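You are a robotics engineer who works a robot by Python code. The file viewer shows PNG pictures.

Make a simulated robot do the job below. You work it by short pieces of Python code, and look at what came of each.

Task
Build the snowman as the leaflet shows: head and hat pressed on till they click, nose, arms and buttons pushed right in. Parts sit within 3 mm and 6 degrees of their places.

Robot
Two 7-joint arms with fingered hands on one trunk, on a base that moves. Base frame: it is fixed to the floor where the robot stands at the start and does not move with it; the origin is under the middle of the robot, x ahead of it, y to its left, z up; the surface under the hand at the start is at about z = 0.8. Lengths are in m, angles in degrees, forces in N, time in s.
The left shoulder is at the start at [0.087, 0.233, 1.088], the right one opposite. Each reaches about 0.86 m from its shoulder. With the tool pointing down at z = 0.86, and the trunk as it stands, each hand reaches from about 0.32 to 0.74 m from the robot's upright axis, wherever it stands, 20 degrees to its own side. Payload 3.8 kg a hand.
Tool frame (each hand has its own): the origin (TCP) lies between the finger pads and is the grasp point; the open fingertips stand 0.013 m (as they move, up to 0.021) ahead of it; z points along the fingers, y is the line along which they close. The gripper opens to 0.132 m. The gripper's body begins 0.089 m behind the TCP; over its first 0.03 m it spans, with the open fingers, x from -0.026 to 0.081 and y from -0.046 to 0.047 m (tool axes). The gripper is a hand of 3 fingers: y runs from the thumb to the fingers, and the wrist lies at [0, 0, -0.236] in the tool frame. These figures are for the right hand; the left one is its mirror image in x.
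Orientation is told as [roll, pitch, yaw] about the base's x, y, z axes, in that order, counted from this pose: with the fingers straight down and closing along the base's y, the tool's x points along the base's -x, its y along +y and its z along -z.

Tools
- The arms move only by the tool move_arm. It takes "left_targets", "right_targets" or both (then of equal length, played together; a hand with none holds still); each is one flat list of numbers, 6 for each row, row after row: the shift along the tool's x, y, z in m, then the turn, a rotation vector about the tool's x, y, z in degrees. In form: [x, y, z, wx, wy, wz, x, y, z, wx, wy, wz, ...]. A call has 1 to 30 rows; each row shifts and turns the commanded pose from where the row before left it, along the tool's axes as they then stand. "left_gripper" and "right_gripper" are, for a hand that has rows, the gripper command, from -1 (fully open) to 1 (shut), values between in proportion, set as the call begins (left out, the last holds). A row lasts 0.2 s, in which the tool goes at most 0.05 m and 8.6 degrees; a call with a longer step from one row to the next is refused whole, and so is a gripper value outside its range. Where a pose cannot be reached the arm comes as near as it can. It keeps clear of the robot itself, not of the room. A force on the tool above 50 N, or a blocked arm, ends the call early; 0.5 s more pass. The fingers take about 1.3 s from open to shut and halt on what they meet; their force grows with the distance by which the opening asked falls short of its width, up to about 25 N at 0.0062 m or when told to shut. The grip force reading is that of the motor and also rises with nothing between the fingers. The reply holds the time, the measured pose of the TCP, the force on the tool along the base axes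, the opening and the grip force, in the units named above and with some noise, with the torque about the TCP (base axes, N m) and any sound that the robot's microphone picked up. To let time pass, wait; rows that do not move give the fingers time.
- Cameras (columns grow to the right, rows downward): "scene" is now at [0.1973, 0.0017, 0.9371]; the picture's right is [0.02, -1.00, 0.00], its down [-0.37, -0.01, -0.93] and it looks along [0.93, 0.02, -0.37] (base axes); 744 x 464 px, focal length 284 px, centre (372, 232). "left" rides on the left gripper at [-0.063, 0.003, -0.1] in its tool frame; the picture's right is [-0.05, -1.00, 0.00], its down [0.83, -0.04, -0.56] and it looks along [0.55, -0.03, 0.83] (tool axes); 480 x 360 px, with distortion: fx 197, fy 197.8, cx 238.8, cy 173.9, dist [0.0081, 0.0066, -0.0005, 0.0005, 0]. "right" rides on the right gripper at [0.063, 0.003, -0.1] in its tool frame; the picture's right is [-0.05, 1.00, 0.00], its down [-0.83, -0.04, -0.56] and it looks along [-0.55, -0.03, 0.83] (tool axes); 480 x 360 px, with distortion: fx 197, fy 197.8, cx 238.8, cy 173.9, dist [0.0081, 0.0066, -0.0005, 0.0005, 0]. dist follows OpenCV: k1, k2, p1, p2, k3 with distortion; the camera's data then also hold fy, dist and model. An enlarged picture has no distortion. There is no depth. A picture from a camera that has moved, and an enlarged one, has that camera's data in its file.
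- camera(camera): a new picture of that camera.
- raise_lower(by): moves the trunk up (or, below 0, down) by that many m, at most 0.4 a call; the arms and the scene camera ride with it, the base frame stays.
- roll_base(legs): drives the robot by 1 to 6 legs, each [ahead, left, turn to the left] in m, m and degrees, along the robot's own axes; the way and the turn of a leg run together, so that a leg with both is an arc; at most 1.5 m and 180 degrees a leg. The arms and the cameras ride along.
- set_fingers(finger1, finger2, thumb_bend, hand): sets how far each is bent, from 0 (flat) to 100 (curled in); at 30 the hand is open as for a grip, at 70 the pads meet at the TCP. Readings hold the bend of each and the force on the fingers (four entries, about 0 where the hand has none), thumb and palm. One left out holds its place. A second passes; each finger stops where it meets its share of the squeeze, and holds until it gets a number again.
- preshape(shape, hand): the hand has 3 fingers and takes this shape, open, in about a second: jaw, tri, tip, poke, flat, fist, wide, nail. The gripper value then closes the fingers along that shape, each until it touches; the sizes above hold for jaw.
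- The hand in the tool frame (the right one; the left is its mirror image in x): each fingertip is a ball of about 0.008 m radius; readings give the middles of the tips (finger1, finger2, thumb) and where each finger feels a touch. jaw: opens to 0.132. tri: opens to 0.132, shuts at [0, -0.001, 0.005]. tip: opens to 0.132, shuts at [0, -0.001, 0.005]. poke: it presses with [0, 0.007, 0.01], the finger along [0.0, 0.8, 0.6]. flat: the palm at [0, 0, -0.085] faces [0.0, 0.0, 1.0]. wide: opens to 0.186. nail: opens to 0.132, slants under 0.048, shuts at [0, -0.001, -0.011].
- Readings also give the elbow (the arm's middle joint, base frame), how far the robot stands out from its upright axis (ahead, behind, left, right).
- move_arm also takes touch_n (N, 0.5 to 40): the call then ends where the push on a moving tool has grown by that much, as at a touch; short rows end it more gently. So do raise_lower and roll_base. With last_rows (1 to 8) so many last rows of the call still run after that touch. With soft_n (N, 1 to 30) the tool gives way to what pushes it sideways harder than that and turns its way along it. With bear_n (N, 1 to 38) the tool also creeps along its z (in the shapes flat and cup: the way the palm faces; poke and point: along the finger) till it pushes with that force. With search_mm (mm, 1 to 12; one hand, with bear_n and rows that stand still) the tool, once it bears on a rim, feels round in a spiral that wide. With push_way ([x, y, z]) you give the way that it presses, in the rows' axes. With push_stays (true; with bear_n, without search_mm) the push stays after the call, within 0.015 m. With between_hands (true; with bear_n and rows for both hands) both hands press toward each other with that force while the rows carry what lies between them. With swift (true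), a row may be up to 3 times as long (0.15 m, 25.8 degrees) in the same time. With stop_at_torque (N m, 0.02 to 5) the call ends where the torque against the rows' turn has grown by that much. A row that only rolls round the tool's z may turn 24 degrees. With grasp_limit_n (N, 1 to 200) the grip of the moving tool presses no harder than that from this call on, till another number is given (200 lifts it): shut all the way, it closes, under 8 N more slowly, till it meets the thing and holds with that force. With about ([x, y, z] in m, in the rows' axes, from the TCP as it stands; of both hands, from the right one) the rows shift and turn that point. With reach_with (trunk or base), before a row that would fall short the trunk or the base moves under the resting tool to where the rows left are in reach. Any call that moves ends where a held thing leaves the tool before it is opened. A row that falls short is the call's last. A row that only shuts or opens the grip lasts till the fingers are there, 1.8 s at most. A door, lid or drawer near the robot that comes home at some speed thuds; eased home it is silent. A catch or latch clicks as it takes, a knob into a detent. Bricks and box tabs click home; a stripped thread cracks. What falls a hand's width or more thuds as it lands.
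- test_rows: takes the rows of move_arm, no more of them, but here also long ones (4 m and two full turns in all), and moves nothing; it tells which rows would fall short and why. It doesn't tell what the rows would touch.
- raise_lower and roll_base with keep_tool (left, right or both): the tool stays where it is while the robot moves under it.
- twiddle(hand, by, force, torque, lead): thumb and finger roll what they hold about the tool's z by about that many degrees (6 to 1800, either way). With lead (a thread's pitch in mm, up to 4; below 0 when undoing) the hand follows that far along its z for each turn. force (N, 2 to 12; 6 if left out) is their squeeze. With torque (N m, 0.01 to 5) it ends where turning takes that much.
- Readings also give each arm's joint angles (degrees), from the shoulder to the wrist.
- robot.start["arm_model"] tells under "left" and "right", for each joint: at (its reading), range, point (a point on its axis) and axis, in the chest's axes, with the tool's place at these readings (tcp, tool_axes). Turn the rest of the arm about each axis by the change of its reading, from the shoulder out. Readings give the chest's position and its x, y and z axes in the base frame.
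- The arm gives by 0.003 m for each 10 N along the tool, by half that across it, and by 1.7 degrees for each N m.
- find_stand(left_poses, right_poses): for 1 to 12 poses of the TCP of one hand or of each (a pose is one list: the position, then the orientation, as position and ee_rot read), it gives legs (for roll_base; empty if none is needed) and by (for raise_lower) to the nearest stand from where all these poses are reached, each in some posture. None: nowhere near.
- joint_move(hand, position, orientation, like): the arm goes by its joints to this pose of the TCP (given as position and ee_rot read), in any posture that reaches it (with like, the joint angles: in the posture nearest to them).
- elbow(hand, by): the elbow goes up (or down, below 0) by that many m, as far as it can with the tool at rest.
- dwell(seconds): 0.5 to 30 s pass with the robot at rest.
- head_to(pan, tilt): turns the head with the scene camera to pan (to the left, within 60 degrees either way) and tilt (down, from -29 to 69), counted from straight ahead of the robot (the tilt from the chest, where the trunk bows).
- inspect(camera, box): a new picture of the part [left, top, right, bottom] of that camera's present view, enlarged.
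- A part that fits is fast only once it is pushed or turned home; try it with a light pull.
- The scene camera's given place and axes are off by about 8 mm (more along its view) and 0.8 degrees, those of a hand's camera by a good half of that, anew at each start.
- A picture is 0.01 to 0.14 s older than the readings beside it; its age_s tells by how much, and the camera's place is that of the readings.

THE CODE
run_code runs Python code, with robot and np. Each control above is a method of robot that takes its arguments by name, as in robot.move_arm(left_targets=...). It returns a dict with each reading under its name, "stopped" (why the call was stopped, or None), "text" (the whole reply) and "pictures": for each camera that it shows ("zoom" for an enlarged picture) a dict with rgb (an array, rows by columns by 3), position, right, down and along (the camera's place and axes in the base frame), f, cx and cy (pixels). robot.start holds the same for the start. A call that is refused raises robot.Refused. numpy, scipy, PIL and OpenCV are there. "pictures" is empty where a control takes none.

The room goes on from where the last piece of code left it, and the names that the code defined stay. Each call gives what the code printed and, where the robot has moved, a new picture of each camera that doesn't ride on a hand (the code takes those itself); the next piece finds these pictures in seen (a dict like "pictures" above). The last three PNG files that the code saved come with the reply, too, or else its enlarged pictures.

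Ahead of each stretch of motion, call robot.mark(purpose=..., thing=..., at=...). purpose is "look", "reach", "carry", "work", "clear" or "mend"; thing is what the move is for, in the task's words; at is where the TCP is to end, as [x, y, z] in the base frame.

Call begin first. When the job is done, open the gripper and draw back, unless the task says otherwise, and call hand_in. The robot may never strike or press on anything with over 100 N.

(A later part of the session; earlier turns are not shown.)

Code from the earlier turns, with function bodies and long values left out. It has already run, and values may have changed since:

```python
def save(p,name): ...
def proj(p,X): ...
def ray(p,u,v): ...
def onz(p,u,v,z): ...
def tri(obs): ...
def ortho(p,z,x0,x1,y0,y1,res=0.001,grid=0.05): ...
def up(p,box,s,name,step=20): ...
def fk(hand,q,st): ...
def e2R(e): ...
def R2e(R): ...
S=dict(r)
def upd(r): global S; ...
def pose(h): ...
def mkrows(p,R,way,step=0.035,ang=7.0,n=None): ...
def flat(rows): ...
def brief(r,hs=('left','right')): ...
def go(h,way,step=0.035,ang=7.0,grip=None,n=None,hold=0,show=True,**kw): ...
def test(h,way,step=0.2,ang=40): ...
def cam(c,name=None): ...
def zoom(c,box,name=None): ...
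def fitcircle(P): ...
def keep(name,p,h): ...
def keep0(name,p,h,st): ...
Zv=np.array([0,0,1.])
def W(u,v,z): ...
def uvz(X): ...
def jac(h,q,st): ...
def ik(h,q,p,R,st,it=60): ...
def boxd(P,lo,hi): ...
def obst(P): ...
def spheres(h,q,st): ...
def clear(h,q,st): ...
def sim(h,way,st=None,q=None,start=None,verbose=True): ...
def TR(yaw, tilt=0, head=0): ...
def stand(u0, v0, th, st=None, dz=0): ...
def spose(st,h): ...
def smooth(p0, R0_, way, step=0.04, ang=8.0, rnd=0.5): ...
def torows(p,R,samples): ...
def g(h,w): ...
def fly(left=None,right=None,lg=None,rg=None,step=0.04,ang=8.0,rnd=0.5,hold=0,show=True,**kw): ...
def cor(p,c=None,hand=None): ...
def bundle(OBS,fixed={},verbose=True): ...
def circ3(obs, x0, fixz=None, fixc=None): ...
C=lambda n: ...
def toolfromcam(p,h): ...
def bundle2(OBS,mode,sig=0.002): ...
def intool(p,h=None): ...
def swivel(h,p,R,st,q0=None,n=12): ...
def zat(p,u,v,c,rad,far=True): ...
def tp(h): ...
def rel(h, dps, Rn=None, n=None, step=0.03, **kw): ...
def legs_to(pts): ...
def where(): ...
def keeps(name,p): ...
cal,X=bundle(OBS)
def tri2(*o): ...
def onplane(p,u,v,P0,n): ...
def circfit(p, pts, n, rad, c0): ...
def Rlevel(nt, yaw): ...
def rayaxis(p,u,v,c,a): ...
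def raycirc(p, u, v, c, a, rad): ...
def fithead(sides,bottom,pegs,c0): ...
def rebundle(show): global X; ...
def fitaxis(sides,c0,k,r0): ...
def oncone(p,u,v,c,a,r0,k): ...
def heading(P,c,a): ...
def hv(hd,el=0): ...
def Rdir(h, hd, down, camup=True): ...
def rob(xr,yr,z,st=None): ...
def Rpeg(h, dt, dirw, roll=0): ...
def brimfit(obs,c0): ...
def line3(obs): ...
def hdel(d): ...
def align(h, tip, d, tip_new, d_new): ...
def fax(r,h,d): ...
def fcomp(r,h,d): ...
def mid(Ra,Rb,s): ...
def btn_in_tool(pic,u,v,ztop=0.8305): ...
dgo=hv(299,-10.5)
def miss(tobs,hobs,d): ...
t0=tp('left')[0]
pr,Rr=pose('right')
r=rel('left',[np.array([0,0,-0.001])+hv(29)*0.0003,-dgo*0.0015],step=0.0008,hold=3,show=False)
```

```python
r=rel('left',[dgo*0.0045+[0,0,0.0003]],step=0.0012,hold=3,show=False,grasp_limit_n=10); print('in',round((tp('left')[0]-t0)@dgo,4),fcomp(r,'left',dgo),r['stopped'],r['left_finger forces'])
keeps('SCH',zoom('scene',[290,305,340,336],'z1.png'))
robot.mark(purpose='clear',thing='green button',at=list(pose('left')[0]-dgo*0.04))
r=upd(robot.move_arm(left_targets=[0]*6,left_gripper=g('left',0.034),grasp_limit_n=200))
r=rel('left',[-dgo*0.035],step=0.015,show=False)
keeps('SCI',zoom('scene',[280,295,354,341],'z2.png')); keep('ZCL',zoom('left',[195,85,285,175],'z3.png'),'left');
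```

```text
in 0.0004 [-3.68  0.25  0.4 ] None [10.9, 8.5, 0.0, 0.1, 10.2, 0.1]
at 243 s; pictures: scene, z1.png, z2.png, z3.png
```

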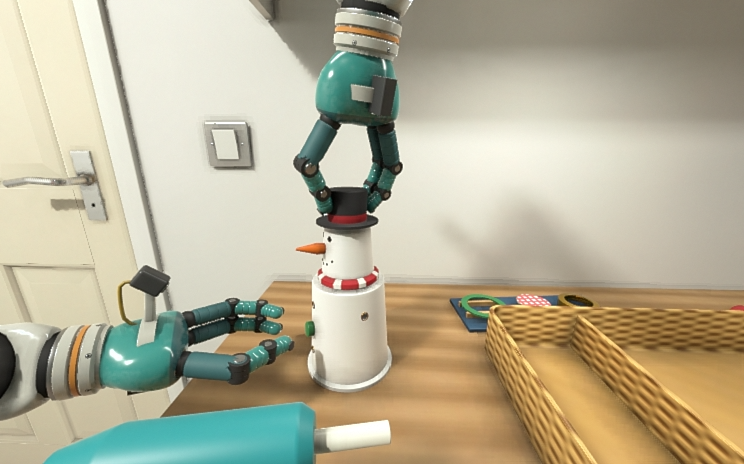

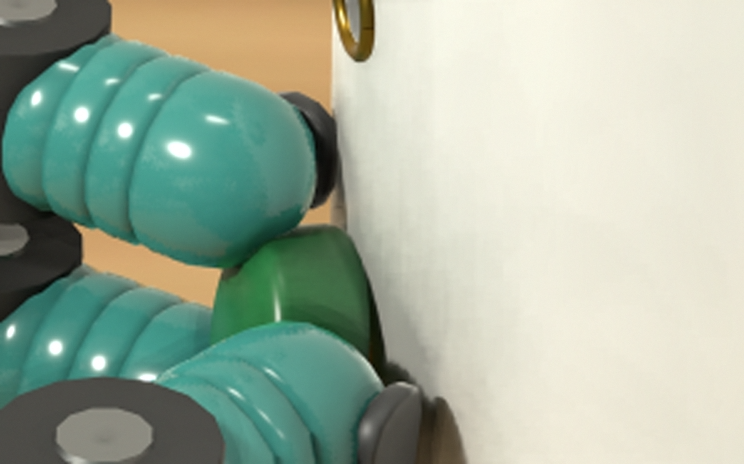

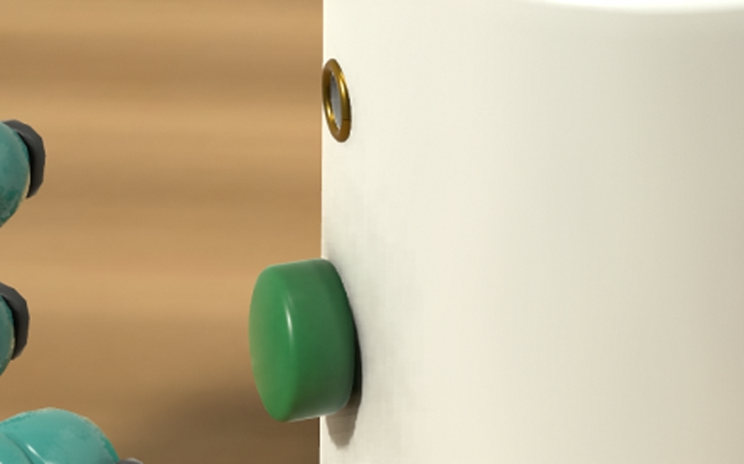

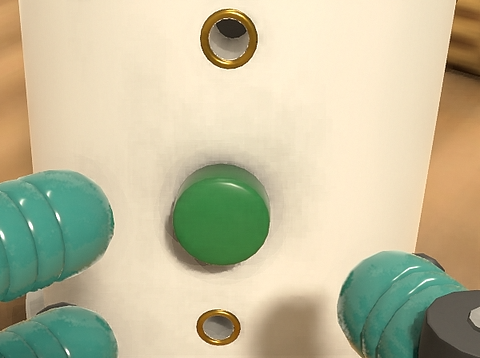

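```python
cS=W(0.570,0.915,0)
qr0=np.array([145.1,-22.5,137.7,103.8,82.5,74.3,-144.2])
for F2 in [200,208]:
  for (u0,v0,th_) in [(-0.18,0.83,15),(-0.15,0.80,25),(-0.2,0.72,20)]:
    st=stand(u0,v0,th_); hole=cS+hv(F2)*0.048+[0,0,0.9]; d=hv(F2+180,-12); Ri=Rpeg('right',[0.05,0,1],d)
    for lab,q0 in [('yaw0',np.array([140,-20,137,95,80,74,20.])),('yaw180',qr0)]:
        p0,R0_=jac('right',q0,st)[1:3]; print(F2,(u0,v0,th_),lab,np.round(uvz(p0),2))
        sim('right',[(hole-d*0.10+[0,0,0.08],mid(R0_,Ri,0.7)),(hole-d*0.07,Ri),(hole-d*0.014,Ri)],st=st,q=q0,start=(p0,R0_))
```

```text
200 (-0.18, 0.83, 15) yaw0 [0.37 0.81 1.06]
  q [ 132.  -23.  147.   95.  129.   31. -118.] err 0.1012 elbow uvz [0.054 0.896 1.269]
  q [ 103.  -23.  127.   86.  164.   56. -172.] err 0.1169 elbow uvz [0.103 0.867 1.15 ]
  q [  99.  -23.  122.   71.  164.   39. -172.] err 0.0867 elbow uvz [0.106 0.861 1.132]
  clear {'gun': (0.028, 'wrist')} emax 0.1169
200 (-0.18, 0.83, 15) yaw180 [0.35 0.8  1.08]
  q [ 133.  -23.  147.  103.  136.   51. -172.] err 0.0523 elbow uvz [0.05  0.897 1.275]
  q [ 115.  -23.  140.   87.  153.   44. -172.] err 0.1152 elbow uvz [0.089 0.883 1.2  ]
  q [  99.  -23.  122.   71.  164.   39. -172.] err 0.0867 elbow uvz [0.106 0.861 1.132]
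  clear {'gun': (0.028, 'wrist')} emax 0.1152
200 (-0.15, 0.8, 25) yaw0 [0.4  0.88 1.06]
  q [ 134.  -23.  147.  110.  136.   36. -126.] err 0.0975 elbow uvz [0.062 0.906 1.28 ]
  q [ 110.  -23.  135.  102.  164.   57. -172.] err 0.1232 elbow uvz [0.114 0.893 1.178]
  q [ 104.  -23.  129.   89.  164.   44. -172.] err 0.0978 elbow uvz [0.121 0.887 1.154]
  clear {'gun': (0.035, 'wrist')} emax 0.1232
200 (-0.15, 0.8, 25) yaw180 [0.37 0.86 1.08]
  q [ 136.  -23.  147.  115.  136.   52. -172.] err 0.0586 elbow uvz [0.057 0.906 1.286]
  q [ 118.  -23.  143.  102.  156.   47. -172.] err 0.1221 elbow uvz [0.099 0.901 1.214]
  q [ 104.  -23.  129.   89.  164.   44. -172.] err 0.0978 elbow uvz [0.121 0.887 1.154]
  clear {'gun': (0.036, 'wrist')} emax 0.1221
200 (-0.2, 0.72, 20) yaw0 [0.35 0.75 1.06]
  q [123. -23. 147.  58.  25.  28.  -6.] err 0.0836 elbow uvz [0.047 0.803 1.234]
  q [ 103.  -23.  131.   66.  164.   26. -172.] err 0.1037 elbow uvz [0.078 0.782 1.149]
  q [  96.  -23.  123.   52.  164.   10. -172.] err 0.0624 elbow uvz [0.083 0.773 1.121]
  clear {'gun': (-0.012, 'wrist')} emax 0.1037
200 (-0.2, 0.72, 20) yaw180 [0.33 0.74 1.08]
  q [ 130.  -23.  147.   90.  135.   40. -167.] err 0.0528 elbow uvz [0.033 0.806 1.261]
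  q [ 116.  -23.  147.   71.  150.   18. -172.] err 0.0963 elbow uvz [0.061 0.797 1.199]
  q [  96.  -23.  123.   52.  164.   10. -172.] err 0.0624 elbow uvz [0.083 0.773 1.121]
  clear {'gun': (-0.012, 'wrist')} emax 0.0963
208 (-0.18, 0.83, 15) yaw0 [0.37 0.81 1.06]
  q [ 129.  -23.  147.  104.  153.   43. -144.] err 0.0809 elbow uvz [0.06  0.895 1.26 ]
  q [  97.  -23.  117.   87.  164.   67. -172.] err 0.1034 elbow uvz [0.107 0.859 1.128]
  q [  96.  -23.  116.   75.  164.   51. -172.] err 0.0806 elbow uvz [0.107 0.856 1.121]
  clear {'gun': (0.044, 'wrist')} emax 0.1034
208 (-0.18, 0.83, 15) yaw180 [0.35 0.8  1.08]
  q [ 132.  -23.  145.  104.  135.   54. -172.] err 0.0482 elbow uvz [0.053 0.896 1.272]
  q [  97.  -23.  117.   87.  164.   67. -172.] err 0.1034 elbow uvz [0.107 0.859 1.128]
  q [  96.  -23.  116.   75.  164.   51. -172.] err 0.0806 elbow uvz [0.107 0.856 1.121]
  clear {'gun': (0.044, 'wrist')} emax 0.1034
208 (-0.15, 0.8, 25) yaw0 [0.4  0.88 1.06]
  q [ 132.  -23.  147.  118.  154.   48. -146.] err 0.0767 elbow uvz [0.069 0.906 1.268]
  q [ 100.  -23.  121.  103.  164.   72. -172.] err 0.1126 elbow uvz [0.126 0.882 1.139]
  q [  98.  -23.  120.   91.  164.   57. -172.] err 0.0924 elbow uvz [0.127 0.88  1.132]
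  clear {'gun': (0.056, 'wrist')} emax 0.1126
208 (-0.15, 0.8, 25) yaw180 [0.37 0.86 1.08]
  q [ 133.  -23.  142.  115.  135.   58. -172.] err 0.0599 elbow uvz [0.066 0.905 1.276]
  q [ 100.  -23.  121.  103.  164.   72. -172.] err 0.1126 elbow uvz [0.126 0.882 1.139]
  q [  98.  -23.  120.   91.  164.   57. -172.] err 0.0924 elbow uvz [0.127 0.88  1.132]
  clear {'gun': (0.056, 'wrist')} emax 0.1126
208 (-0.2, 0.72, 20) yaw0 [0.35 0.75 1.06]
  q [128. -23. 147.  80. 112.  18. -98.] err 0.0811 elbow uvz [0.038 0.805 1.252]
  q [  99.  -23.  122.   73.  164.   45. -172.] err 0.0944 elbow uvz [0.082 0.777 1.136]
  q [  96.  -23.  118.   60.  164.   28. -172.] err 0.0624 elbow uvz [0.084 0.772 1.12 ]
  clear {'gun': (0.019, 'wrist')} emax 0.0944
208 (-0.2, 0.72, 20) yaw180 [0.33 0.74 1.08]
  q [ 130.  -23.  147.   94.  138.   45. -172.] err 0.0337 elbow uvz [0.031 0.806 1.263]
  q [  99.  -23.  122.   73.  164.   45. -172.] err 0.0944 elbow uvz [0.082 0.777 1.136]
  q [  96.  -23.  118.   60.  164.   28. -172.] err 0.0624 elbow uvz [0.084 0.772 1.12 ]
  clear {'gun': (0.019, 'wrist')} emax 0.0944
at 243 s; pictures: none, as the robot has not moved
```

```python
th=where()[2]
wr=[(pose('right')[0]+[0,0,0.052],pose('right')[1]),(rob(0.505,-0.11,1.08),TR(205+th,7,5+th))]
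Rride=TR(150+th,3,-30+th); pl,Rl=pose('left')
wl=[(pl+hv(120)*0.05+[0,0,0.10],mid(Rl,Rride,0.35)),(rob(0.44,0.15,1.06),Rride)]
ql,_,e1=sim('left',wl); qr,_,e2=sim('right',wr)
stA=stand(0.04,-0.105,-20); rg=np.r_[X['red'][:2],0.835]
print({k:(round(v[0],3),v[1]) for k,v in clear('right',qr,stA).items() if v[0]<0.1},uvz(jac('right',qr,stA)[1]),uvz(jac('left',ql,stA)[1]))
def mutual(ql,qr,st):
    A_,ra,na=spheres('left',ql,st); B_,rb,nb=spheres('right',qr,st)
    t,T=jac('right',qr,st)[1:3]; B_=np.vstack([B_]+[t+T@np.array([0,y,z]) for y in (-0.03,0.03) for z in (0,-0.04)]); rb=np.r_[rb,[0.02]*4]; nb=nb+['fing']*4
    D=np.linalg.norm(A_[:,None]-B_[None],axis=-1)-ra[:,None]-rb[None]; i,j=np.unravel_index(D.argmin(),D.shape); return round(D[i,j],3),na[i],nb[j]
Rb=TR(130,1,-50); q=ql; s0=jac('left',ql,stA)[1:3]
for wp in [(rg+W(-0.01,0.07,0.11),Rb),(rg+[0,0,0.03],Rb),(rg,Rb)]:
    q,_,_=sim('left',[wp],st=stA,q=q,start=s0); s0=wp; print(mutual(q,qr,stA))
```

```text
q [ 88.  46. -90.  64. -18.  65. 145.] err 0.0000 elbow uvz [0.194 1.281 1.187]
  q [ 120.   62. -100.  106.  -66.   74.  122.] err 0.0000 elbow uvz [0.126 1.291 1.352]
  clear {'gun': (0.049, 'palm'), 'table': (0.071, 'wrist')} emax 0.0000
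  q [ 142.  -21.  138.   89.   82.   75. -141.] err 0.0000 elbow uvz [0.221 0.906 1.319]
  q [ 145.  -23.  139.   90.   74.   81. -146.] err 0.0000 elbow uvz [0.205 0.91  1.322]
  clear {'shelf': (0.016, 'fore')} emax 0.0000
{'rwall': (0.032, 'palm')} [ 0.4769 -0.3811  1.08  ] [ 0.5048 -0.1145  1.06  ]
  q [ 108.   37. -102.   75.  -69.   70.  114.] err 0.0000 elbow uvz [0.459 0.051 1.27 ]
  clear {'shelf': (0.074, 'upper')} emax 0.0000
(np.float64(0.094), 'palm', 'fing')
  q [  99.   18. -102.   49.  -69.   69.  107.] err 0.0001 elbow uvz [ 0.438 -0.035  1.194]
  clear {'leaflet': (0.077, 'upper')} emax 0.0001
(np.float64(0.053), 'wrist', 'fing')
  q [  97.   15. -103.   46.  -70.   67.  106.] err 0.0000 elbow uvz [ 0.434 -0.041  1.174]
  clear {'leaflet': (0.061, 'upper')} emax 0.0000
(np.float64(0.053), 'fore', 'fing')
at 243 s; pictures: none, as the robot has not moved
```

```python
robot.mark(purpose='clear',thing='hat',at=list(wr[-1][0]))
r=rel('right',[[0,0,0.007]],step=0.004,show=False)
r=upd(robot.move_arm(right_targets=[0]*6,right_gripper=g('right',0.062)))
wr[0]=(pose('right')[0]+[0,0,0.055],pose('right')[1])
r=fly(left=wl,right=wr,step=0.03,rnd=0.3)
keeps('SCJ',zoom('scene',[225,180,535,400],'z1.png'))
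if not r['stopped']:
    robot.mark(purpose='reach',thing='red button',at=list(rg))
    r=upd(robot.roll_base(legs=legs_to([(0.012,0.55,-3),(0.015,0.08,-3),(0.035,-0.10,-20)]))); brief(r); print(where())
```

```text
t 249.7 stopped: None
left [0.1344, 1.1693, 1.0596] [-0.1, 2.8, -177.2] F [-0.3, -0.9, -0.7] T [-0.03, 0.0, -0.02] w 0.0348 gf 0.1 q [119.9, 62.6, -98.6, 107.1, -66.8, 74.9, 123.0] elb [-0.1432, 1.2909, 1.3486]
right [0.3292, 0.9882, 1.0797] [2.3, 6.7, -122.5] F [-0.3, -0.1, 0.0] T [0.0, 0.01, 0.0] w 0.0612 gf 0.1 q [145.8, -23.5, 139.2, 91.5, 74.3, 81.2, -146.3] elb [0.0081, 0.9345, 1.3195]
extra {"left joints allow a turn about the tool's z of": [300.0, -50.0], "right joints allow a turn about the tool's z of": [310.0, -20.0], 'stops so far': 1}
t 259.1 stopped: None
left [0.504, -0.0042, 1.0594] [0.1, 2.8, 141.9] F [0.0, 0.4, -0.4] T [-0.01, 0.02, 0.01] w 0.0348 gf 0.0 q [119.9, 62.6, -98.6, 107.1, -66.8, 74.9, 123.0] elb [0.372, 0.2733, 1.348]
right [0.5327, -0.2663, 1.0803] [2.3, 6.7, -163.3] F [0.4, 0.4, 0.5] T [0.04, 0.0, 0.02] w 0.0612 gf 0.0 q [145.8, -23.5, 139.2, 91.5, 74.3, 81.2, -146.2] elb [0.2551, -0.0991, 1.323]
extra {'stops so far': 1}
[  0.0377  -0.0908 -20.1   ]
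at 259 s; pictures: scene, z1.png
```

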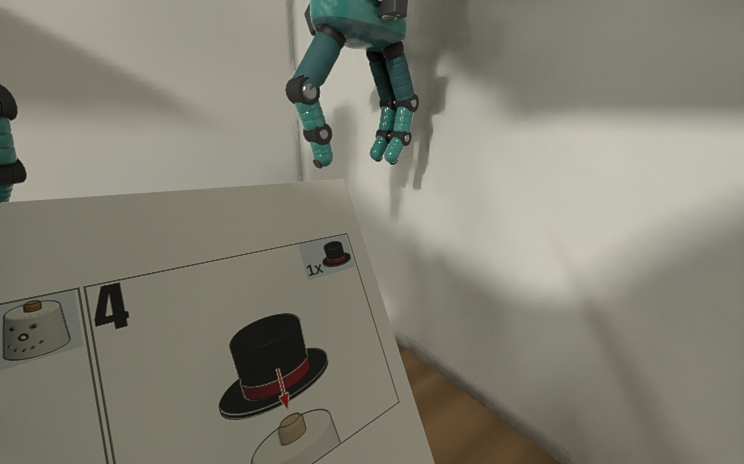

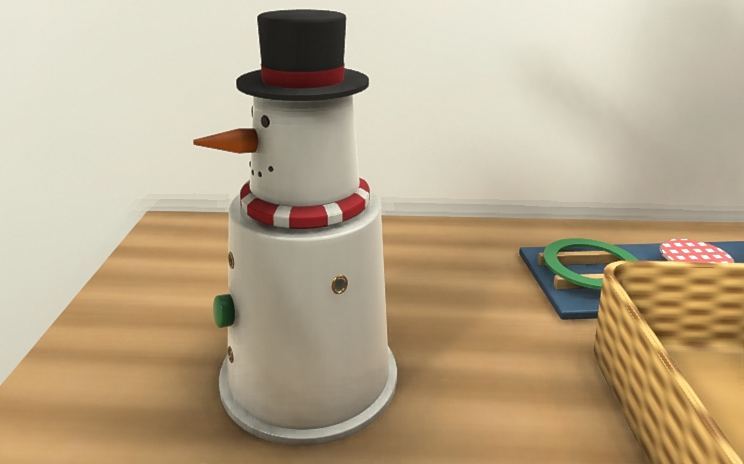

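```python
rg=np.r_[X['red'][:2],0.8355]; Rb=TR(125,1.5,-55)
way=[(rg+W(-0.015,0.07,0.11),Rb),(rg+[0,0,0.028],Rb)]
q,w,e=sim('left',way+[(rg,Rb)]); print(mutual(q,S['right_joint angles'],S))
robot.mark(purpose='reach',thing='red button',at=list(rg))
if e<0.002 and w['leaflet'][0]>0.03:
    r=fly(left=way,hold=1)
    print(tp('left')[0],rg+[0,0,0.028])
    keep('ZDA',zoom('left',[170,70,310,175],'z1.png'),'left'); keep('PL28',cam('left','a.png'),'left'); keep('PR28',cam('right','b.png'),'right')
    print(proj(C('ZDA'),X['red']))
```

```text
q [ 107.   36. -100.   74.  -70.   70.  110.] err 0.0000 elbow uvz [0.454 0.055 1.265]
  q [  99.   16. -100.   45.  -70.   70.  101.] err 0.0001 elbow uvz [ 0.428 -0.035  1.186]
  q [  96.   14. -101.   42.  -71.   68.   99.] err 0.0000 elbow uvz [ 0.424 -0.041  1.166]
  clear {'leaflet': (0.053, 'upper'), 'shelf': (0.078, 'fore')} emax 0.0001
(np.float64(0.059), 'fore', 'fing')
t 261.2 stopped: None
left [0.623, -0.1645, 0.8637] [0.1, 1.4, 137.0] F [0.0, 0.3, -0.1] T [-0.02, -0.01, 0.0] w 0.0348 gf 0.0 q [98.5, 15.7, -99.0, 43.8, -70.9, 70.7, 99.9] elb [0.4263, 0.0545, 1.1839]
extra {"left joints allow a turn about the tool's z of": [270.0, -70.0], 'stops so far': 1}
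[ 0.6251 -0.1637  0.8651] [ 0.6228 -0.1628  0.8635]
[[231.2227 229.0135]]
at 261 s; pictures: scene, z1.png, a.png, b.png
```

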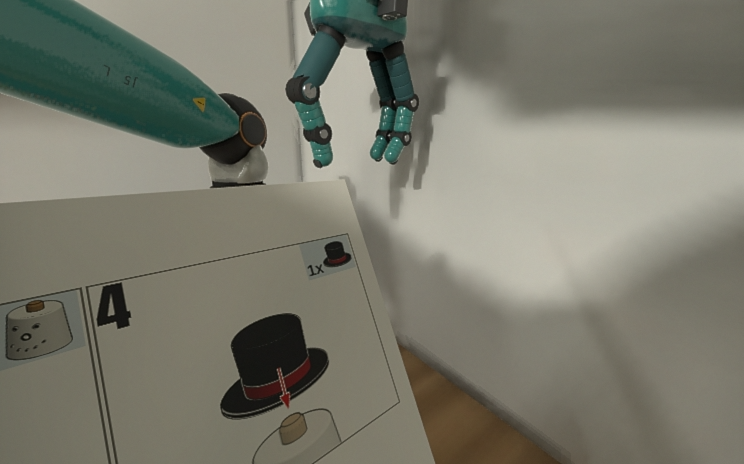

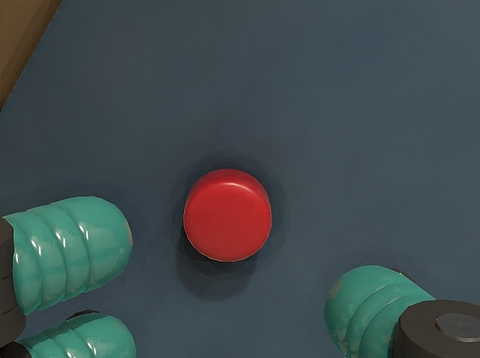

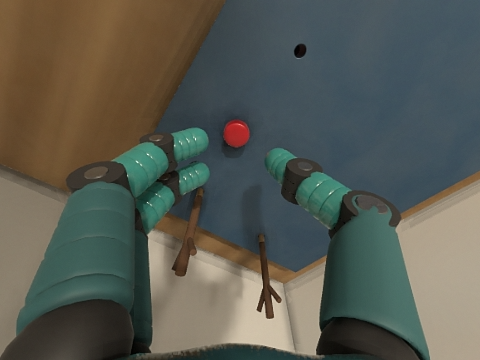

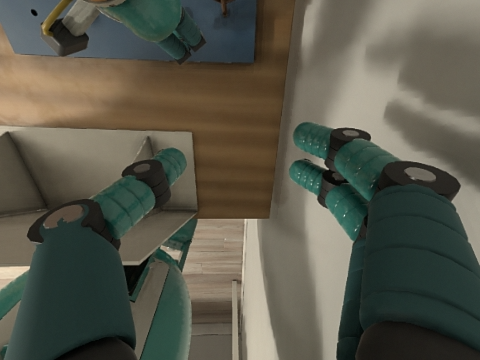

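```python
keep('ZDB',zoom('left',[150,180,310,325],'z2.png'),'left')
P,pt_,t,R=btn_in_tool('ZDA',227.7,222); print(P,pt_,[np.round(rayaxis(C('ZDA'),u,v,P,Zv),4) for u,v in [(183.5,218),(272,218)]])
tgt=np.r_[P[:2],0.8392]-R@[0,0.002,0]
r=rel('left',[tgt-t,[0,0,-0.006]],n=[3,5],touch_n=2.0,hold=1); print(tp('left')[0],r.get('left_touch'))
keep('ZDC',zoom('left',[170,100,310,205],'z1.png'),'left')
```

```text
[ 0.6212 -0.1624  0.8305] [-0.0046  0.0017  0.0345] [array([0.0095, 0.0016]), array([-0.0095,  0.0009])]
t 263.6 stopped: stopped in row 8 (left hand): the force on the tool changed by as much as was asked; the commanded pose now lies on the row's line, as far along as the tool got
left [0.6203, -0.1575, 0.8356] [0.1, 1.4, 137.0] F [-0.8, 0.5, -0.2] T [-0.02, 0.03, -0.02] w 0.0344 gf 0.0 q [95.8, 15.2, -100.0, 43.5, -72.0, 68.1, 99.9] elb [0.4241, 0.0523, 1.1638]
extra {'left_touch': [[-0.0165, 0.0243, 0.0138], None, None], "left joints allow a turn about the tool's z of": [270.0, -70.0], 'stops so far': 1, 'stopped in row 8 (left hand)': "the force on the tool changed by as much as was asked; the commanded pose now lies on the row's line, as far along as the tool got"}
[ 0.6218 -0.1597  0.8365] [[-0.0165, 0.0243, 0.0138], None, None]
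at 264 s; pictures: scene, z2.png, z1.png
```

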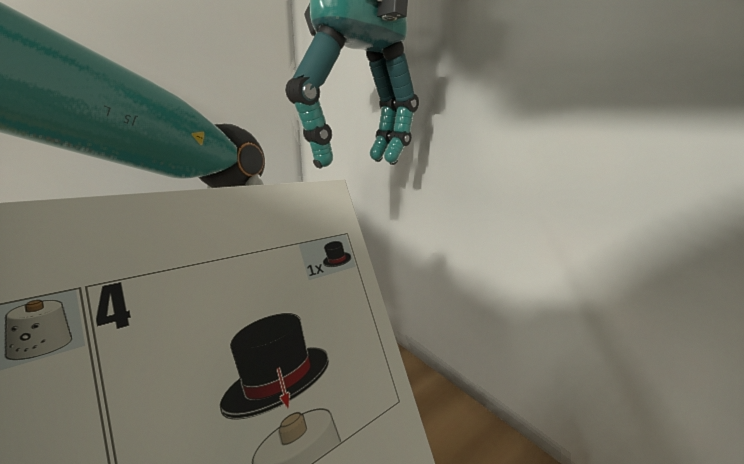

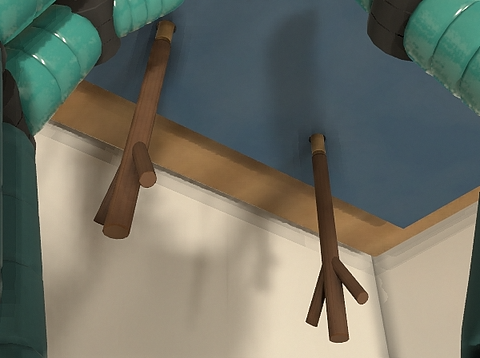

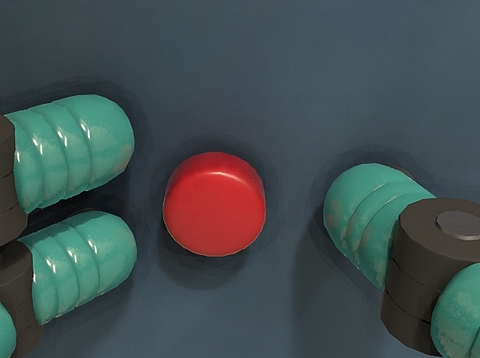

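```python
r=upd(robot.move_arm(left_targets=[0.001,0.002,-0.0002,0,0,0]+[0]*6))
keep('ZDC',zoom('left',[170,100,310,205],'z2.png'),'left')
r=upd(robot.move_arm(left_targets=[0]*6,left_gripper=1.0,grasp_limit_n=10)); r=upd(robot.dwell(seconds=0.7)); brief(r,('left',)); print(r['left_fingertips'],r['left_finger forces'],r['left_bend'])
keep('ZDD',zoom('left',[170,100,310,205],'z1.png'),'left');
```

```text
t 266.6 stopped: None
left [0.6196, -0.1613, 0.8354] [0.0, 1.6, 137.0] F [0.6, 0.6, -0.3] T [-0.03, 0.01, 0.02] w 0.0066 gf 8.2 q [96.0, 14.9, -100.0, 43.5, -72.1, 68.1, 100.2] elb [0.4244, 0.0522, 1.1695]
extra {'left_mean force': [-0.13, 0.4, 0.07], 'left_touch': [[-0.006, 0.0071, 0.0065], [0.0074, 0.008, 0.0066], [0.0013, -0.0079, 0.0051]], 'right_mean force': [0.03, 0.0, -0.02], 'stops so far': 1}
[[-0.0123, 0.0078, 0.0045], [0.0114, 0.0121, 0.0045], [-0.0001, -0.0141, 0.0039]] [2.9, 4.1, 0.1, 0.1, 7.3, 0.0] [70.0, 67.0, 67.0]
at 267 s; pictures: scene, z2.png, z1.png
```

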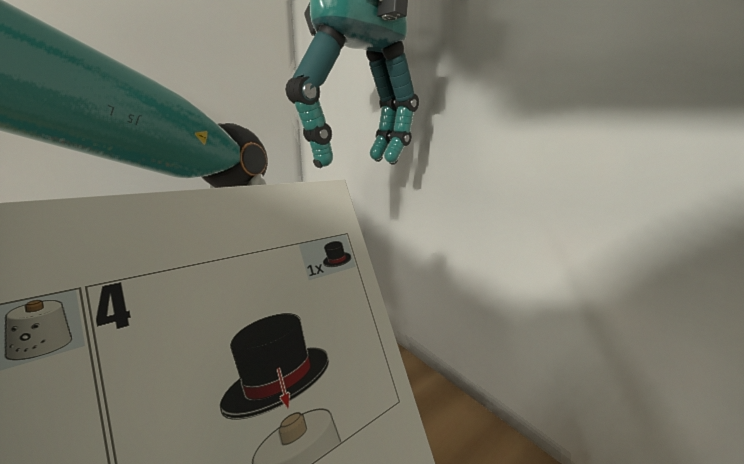

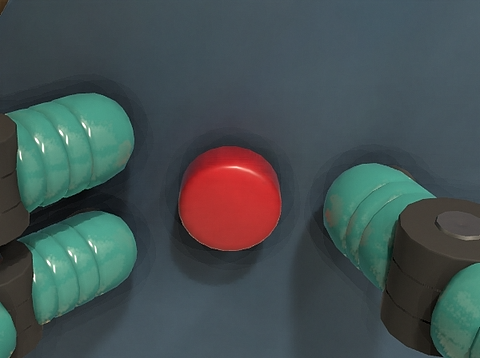

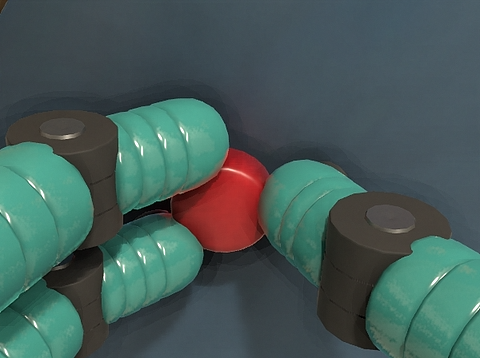

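```python
robot.mark(purpose='carry',thing='red button',at=list(pose('left')[0]+[0,0,0.04]))
r=rel('left',[[0,0,0.005],[0,0,0.012],[0,0,0.018]],step=0.008,hold=1); print(r['left_fingertips'],r['left_finger forces'])
keep('ZDE',zoom('left',[170,100,310,205],'z1.png'),'left');
```

```text
t 268.4 stopped: None
left [0.6215, -0.1618, 0.8705] [0.1, 1.6, 137.0] F [0.1, 0.5, -0.7] T [0.0, 0.0, 0.0] w 0.0075 gf 10.5 q [99.2, 17.3, -99.0, 47.0, -71.2, 70.5, 101.6] elb [0.4281, 0.059, 1.1885]
extra {'left_touch': [[-0.0058, 0.0046, 0.0057], [0.0075, 0.0079, 0.0051], [0.0011, -0.007, 0.0053]], "left joints allow a turn about the tool's z of": [270.0, -70.0], 'stops so far': 1}
[[-0.0123, 0.0078, 0.0045], [0.0114, 0.0121, 0.0045], [-0.0001, -0.0141, 0.0039]] [3.9, 6.3, 0.0, 0.0, 9.8, 0.0]
at 268 s; pictures: scene, z1.png
```

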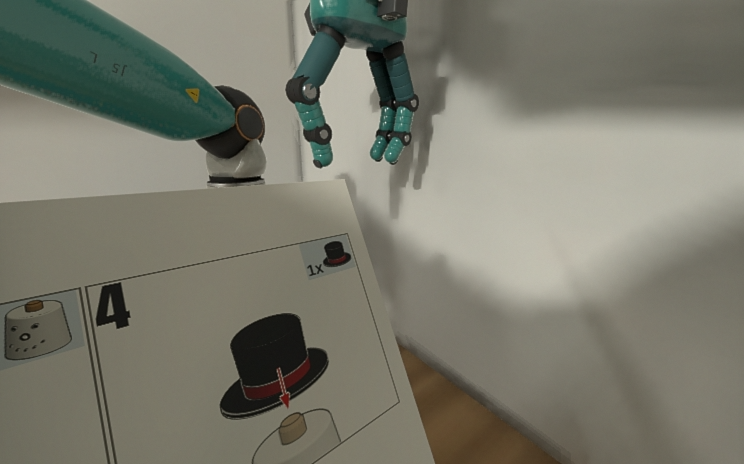

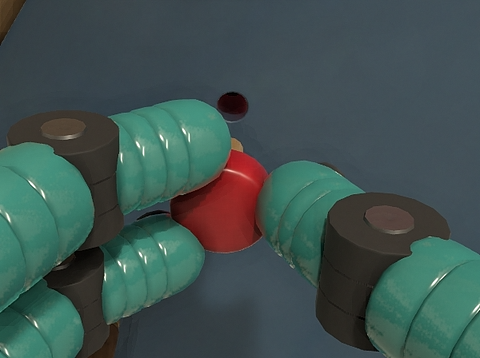

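```python
th=where()[2]; p0,R_=pose('left')
wl=[(p0+W(-0.02,0.07,0.08),R_),(rob(0.44,0.15,1.06),TR(143+th,4,-37+th))]
q,w,e=sim('left',wl)
robot.mark(purpose='carry',thing='red button',at=list(X['c1']))
if e<0.002:
    r=fly(left=wl,show=False)
    r=upd(robot.roll_base(legs=legs_to([(0.012,0.09,-3),(0.012,0.55,-3),(0.012,0.825,21)]))); brief(r); print(where())
    keeps('SDA',zoom('scene',[225,180,535,400],'z1.png'))
    c1=X['c1']+W(0.004,-0.001,-0.001); print(proj(C('SDA'),c1))
    dgo=hv(299,-10.5); Rbt=Rpeg('left',[0,-0.08,1],dgo); tipt=np.array([0,-0.0005,0.032]); preB=c1-dgo*0.02-Rbt@tipt
    pl,Rl=pose('left'); wl=[(preB+hv(120)*0.055+[0,0,0.075],mid(Rl,Rbt,0.6)),(preB,Rbt)]
    q,w,e=sim('left',wl+[(preB+dgo*0.037,Rbt)])
```

```text
q [107.  37. -99.  76. -71.  71. 111.] err 0.0000 elbow uvz [0.454 0.06  1.266]
  q [118.  65. -96. 107. -68.  76. 115.] err 0.0000 elbow uvz [0.423 0.2   1.34 ]
  clear {'shelf': (0.076, 'fore')} emax 0.0000
t 279.8 stopped: None
left [0.1375, 1.1798, 1.0598] [-0.3, 3.9, 174.9] F [0.0, 0.2, -0.2] T [0.02, 0.0, 0.01] w 0.0071 gf 9.6 q [117.1, 64.5, -95.4, 107.2, -68.7, 76.3, 115.4] elb [-0.1501, 1.3025, 1.34]
right [0.33, 0.985, 1.082] [2.4, 6.7, -123.2] F [0.3, 0.0, -1.0] T [0.0, 0.0, -0.01] w 0.0612 gf 0.1 q [145.8, -23.5, 139.2, 91.5, 74.3, 81.2, -146.3] elb [0.0096, 0.9335, 1.3197]
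extra {'left_touch': [[-0.0058, 0.0043, 0.0054], [0.0083, 0.0081, 0.0052], [0.0012, -0.0069, 0.0051]], 'stops so far': 1}
[ 0.0195  0.8335 19.9   ]
[[224.807  261.9086]]
  q [ 90.  48. -89.  65. -23.  67. 141.] err 0.0000 elbow uvz [0.199 1.288 1.194]
  q [ 63.  47. -77.  82.   3.  27. 151.] err 0.0000 elbow uvz [0.142 1.308 1.07 ]
  q [ 65.  42. -77.  79.   3.  25. 151.] err 0.0000 elbow uvz [0.162 1.285 1.06 ]
  clear {'gun': (0.039, 'wrist')} emax 0.0000
at 280 s; pictures: scene, z1.png
```

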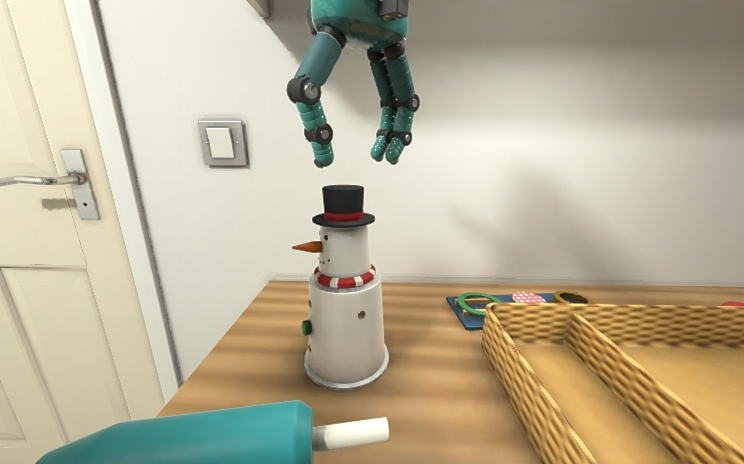

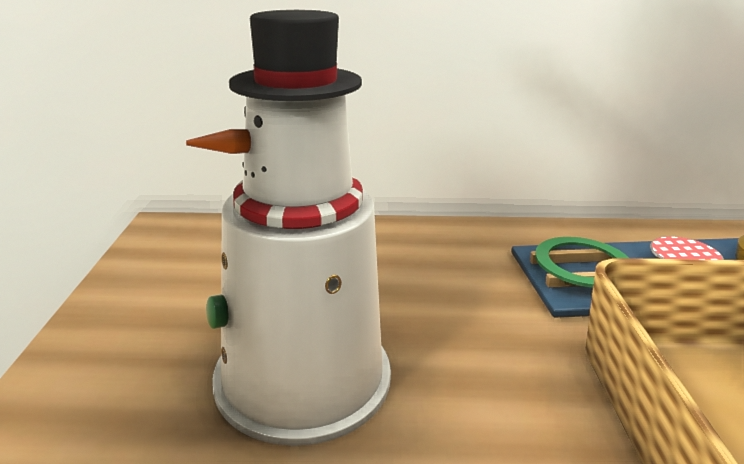

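```python
r=fly(left=wl,step=0.03,hold=1)
keeps('SDB',zoom('scene',[250,270,354,335],'z1.png')); keep('ZDF',zoom('left',[195,105,285,175],'z3.png'),'left')
u_,v_=proj(cor(cam('right'),hand='right'),c1-dgo*0.03)[0]; print(u_,v_); keep('ZDG',zoom('right',[u_-30,v_-22,u_+30,v_+23],'z2.png'),'right');
```

```text
t 284.4 stopped: None
left [0.301, 1.0853, 0.9094] [4.6, -79.4, -49.0] F [0.3, 0.3, 0.0] T [-0.02, -0.01, -0.01] w 0.0072 gf 10.0 q [63.2, 47.2, -76.1, 82.7, 1.9, 26.6, 152.2] elb [-0.1374, 1.3084, 1.0716]
extra {'left_touch': [[-0.0055, 0.005, 0.0044], [0.008, 0.0072, 0.0053], [0.0008, -0.0081, 0.0056]], "left joints allow a turn about the tool's z of": [360.0, -60.0], 'stops so far': 1}
182.16831087270492 57.08220387706169
at 284 s; pictures: scene, z1.png, z3.png, z2.png
```

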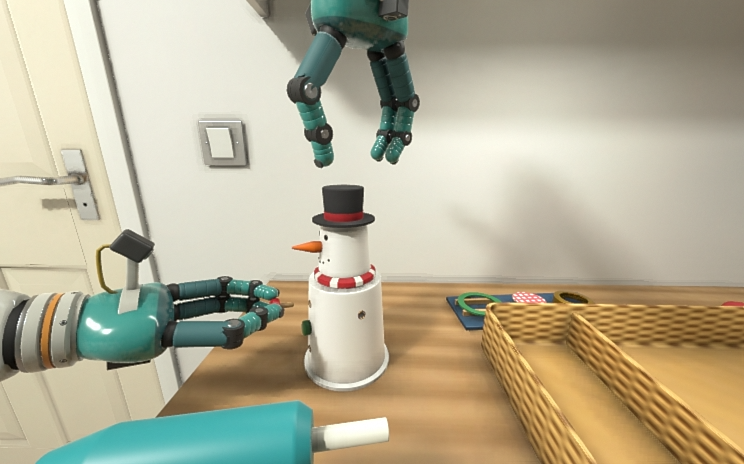

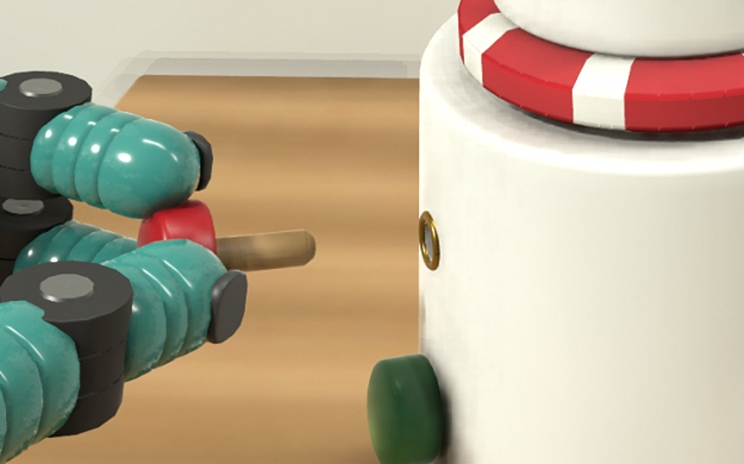

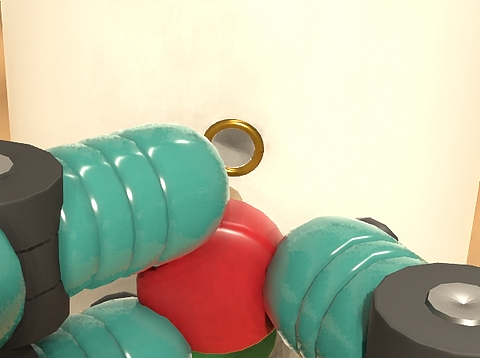

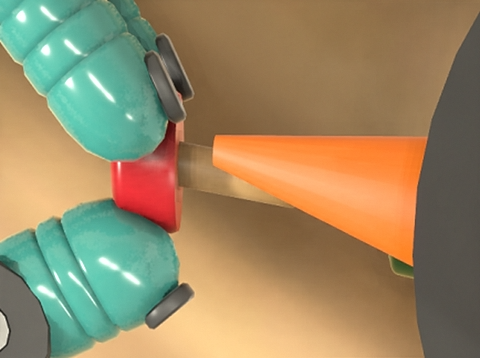

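```python
dp=line3([('SDB',(218,254),(308,246.5)),('ZDG',(180,187.5),(290,207.5))]); dp*=np.sign(dp@dgo); print(hdel(dp))
print('nose',hdel(line3([('SDA',(187,143),(236,141)),('ZDG',(215,150),(414,200))])))
tip,hole,cv,gap=miss([('SDB',312,246.5),('ZDF',226.5,197)],[('SDB',429,240),('ZDF',233.5,147.5)],dgo)
```

```text
[302.1 -11.6]
nose [118.8   6.6]
tip [0.5378 0.9737 0.9035] [0. 0.] hole [0.5479 0.9566 0.899 ] [0. 0.] gap 20.4, need left 0.5 up -0.8 mm
at 284 s; pictures: none, as the robot has not moved
```

```python
p1,R1=align('left',tip,dp,hole-dgo*0.004,dgo)
r=fly(left=[(p1,R1)],step=0.008,hold=2,show=False)
keeps('SDC',zoom('scene',[250,270,354,335],'z1.png')); keep('ZDH',zoom('left',[195,105,285,175],'z3.png'),'left');
```

```text
at 286 s; pictures: scene, z1.png, z3.png
```

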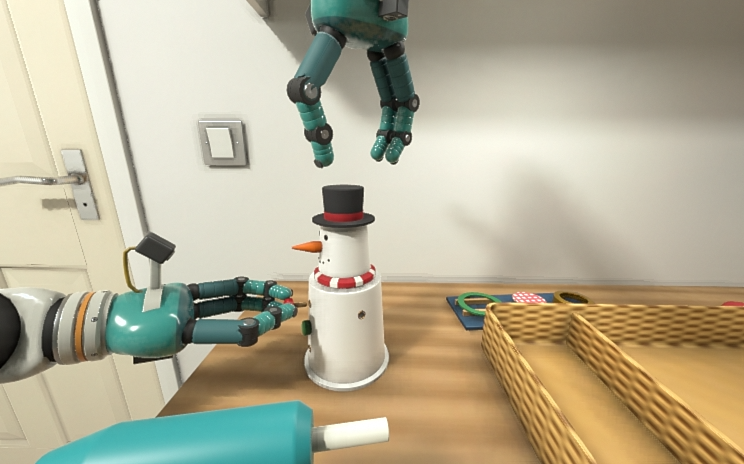

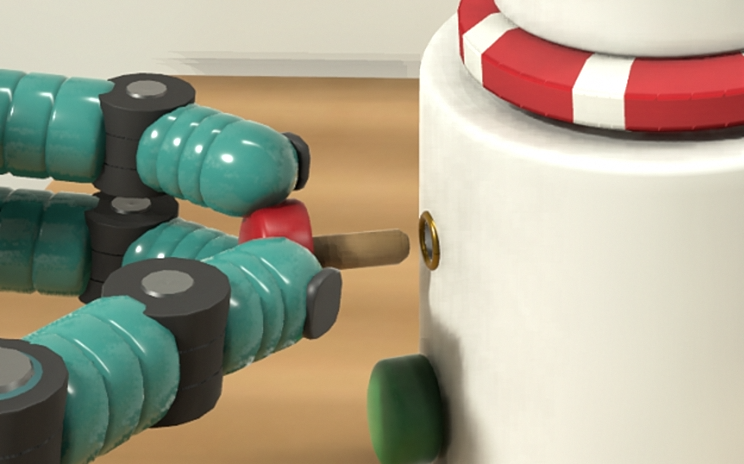

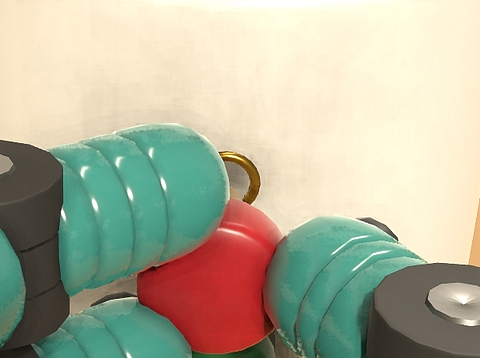

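```python
import inspect as _i
tip,hole,cv,gap=miss([('SDC',405,245),('ZDH',226.5,197)],[('SDC',429,240),('ZDH',229,182)],dgo)
print(tip,hole,cv,gap)
```

```text
tip [0.545  0.9601 0.8994] [0.0003 0.0003] hole [0.5468 0.9564 0.8993] [0.0003 0.0003] gap 4.1, need left -0.2 up 0.6 mm
[0.3335 1.0525 0.8994] [0.336  1.0492 0.8993] [-0.0001 -0.0002  0.0006] 0.00405734663867403
at 286 s; pictures: none, as the robot has not moved
```

```python
p0,_=pose('left')
robot.mark(purpose='work',thing='red button',at=[float(x) for x in p0+dgo*0.021])
r=rel('left',[dgo*0.002+cv,dgo*0.0225],step=0.0025,touch_n=2,hold=3)
p1,_=pose('left'); print('went',1e3*(p1-p0)@dgo, 1e3*(np.array(S['left_position'])-p0)@dgo)
print(r['text'][:900])
z=zoom('scene',[380,170,500,245],'a.png'); z2=zoom('left',[165,85,315,198],'b.png')
print(np.round(proj(cor(cam('scene')) if False else C('SDC'),hole),1))
```

```text
t 287.9 stopped: stopped in row 10 (left hand): the force on the tool changed by as much as was asked; the commanded pose now lies on the row's line, as far along as the tool got
left [0.3256, 1.0605, 0.9014] [1.2, -80.3, -48.8] F [-0.7, -0.6, 0.4] T [-0.03, -0.02, -0.02] w 0.0074 gf 10.0 q [65.4, 40.3, -77.5, 74.0, 1.8, 31.6, 152.6] elb [-0.1021, 1.2885, 1.0613]
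extra {'left_touch': [[-0.0055, 0.0042, 0.0051], [0.0083, 0.0081, 0.0054], [0.0011, -0.0078, 0.0041]], "left joints allow a turn about the tool's z of": [360.0, -50.0], 'stops so far': 1, 'stopped in row 10 (left hand)': "the force on the tool changed by as much as was asked; the commanded pose now lies on the row's line, as far along as the tool got"}
went 20.217420585176374 20.217420585176374
time: 287.9
left_position: [0.3256, 1.0605, 0.9014]
left_ee_rot: [1.2, -80.3, -48.8]
left_ft_force: [-0.7, -0.6, 0.4]
left_wrist_torque: [-0.03, -0.02, -0.02]
left_grip_width: 0.0074
left_grip_force: 10.0
left_shape: tip
left_bend: [70.0, 68.0, 67.0]
left_finger forces: [4.3, 7.6, 0.0, 0.0, 9.7, 0.0]
left_fingertips: [[-0.0123, 0.0078, 0.0045], [0.0123, 0.0117, 0.0052], [-0.0001, -0.0141, 0.0039]]
left_touch: [[-0.0055, 0.0042, 0.0051], [0.0083, 0.0081, 0.0054], [0.0011, -0.0078, 0.0041]]
left_joint angles: [65.4, 40.3, -77.5, 74.0, 1.8, 31.6, 152.6]
left_elbow: [-0.1021, 1.2885, 1.0613]
right_position: [0.3302, 0.9847, 1.0819]
right_ee_rot: [2.4, 6.7, -123.2]
right_ft_force: [-1.0, 0.0, 0.2]
right_wrist_torque: [-0.04, 0.01, 0.02]
right_grip_width: 0.0612
right_grip_force: 0.0
right_shape: jaw
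right_bend: [51.0, 51.0, 51.0]
right_finger forces: [0.1, 0.1, 0.0, 0.0, 0.0, 0.0]
right_finge
[[428.3 241.8]]
at 288 s; pictures: scene, a.png, b.png
```

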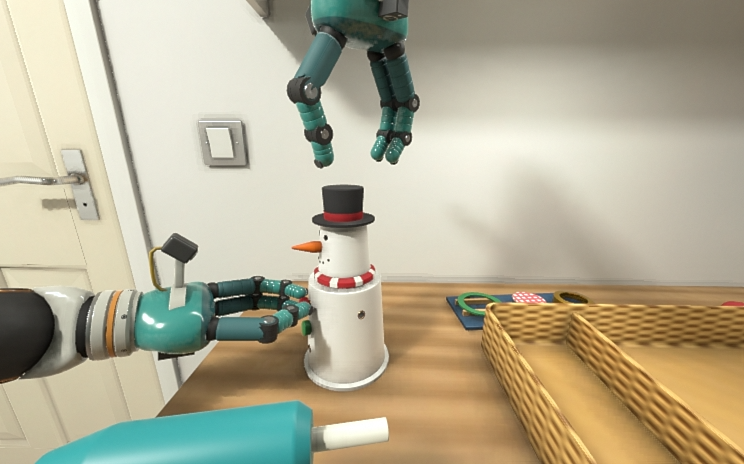

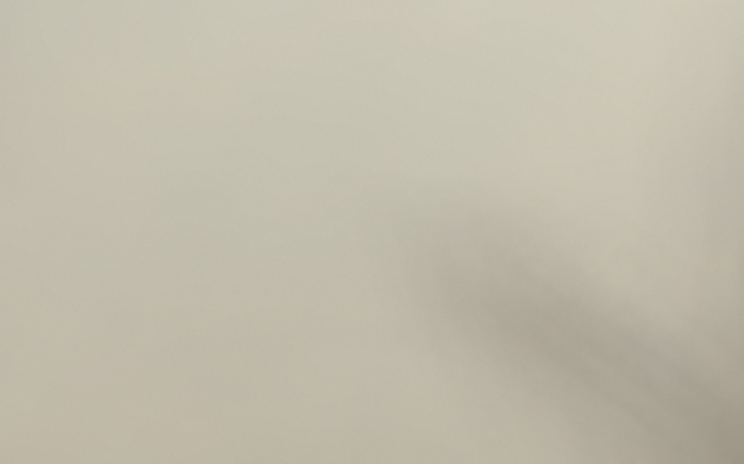

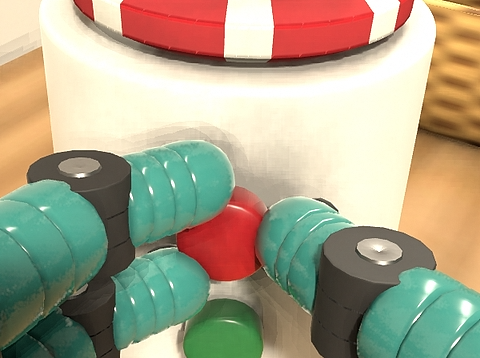

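```python
z=zoom('scene',[255,270,355,333],'a.png'); z2=zoom('right',[150,40,330,175],'b.png'); c=cam('right','c.png')
```

```text
at 288 s; pictures: a.png, b.png, c.png
```

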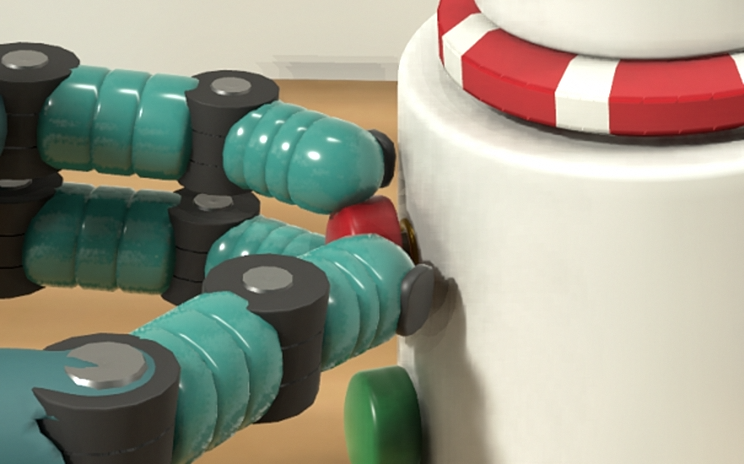

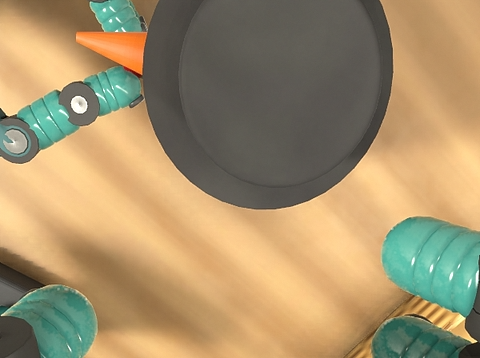

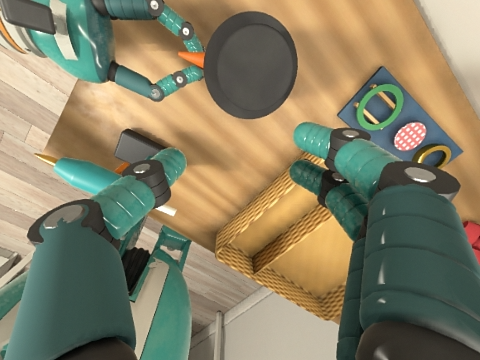

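```python
p0,R0=pose('left')
robot.mark(purpose='clear',thing='red button',at=[float(x) for x in p0-dgo*0.014])
upd(robot.move_arm(left_targets=[0]*6,left_gripper=g('left',0.022),grasp_limit_n=200))
r=rel('left',[-dgo*0.014],step=0.007,hold=1)
print(S['left_fingertips'])
z=keeps('SE1',zoom('scene',[255,270,355,333],'a.png')); z2=keep('ZE1',zoom('left',[185,95,305,185],'b.png'),'left')
```

```text
t 289.9 stopped: None
left [0.3248, 1.0613, 0.9143] [1.2, -80.3, -48.5] F [0.0, 0.0, -0.7] T [-0.02, 0.0, -0.01] w 0.0236 gf 0.1 q [66.7, 41.6, -77.8, 76.0, 2.1, 30.5, 153.8] elb [-0.1008, 1.2913, 1.0694]
extra {"left joints allow a turn about the tool's z of": [360.0, -50.0], 'stops so far': 1}
[[-0.0113, 0.0191, 0.0052], [0.0126, 0.0191, 0.0044], [0.0, -0.02, 0.0033]]
at 290 s; pictures: scene, a.png, b.png
```

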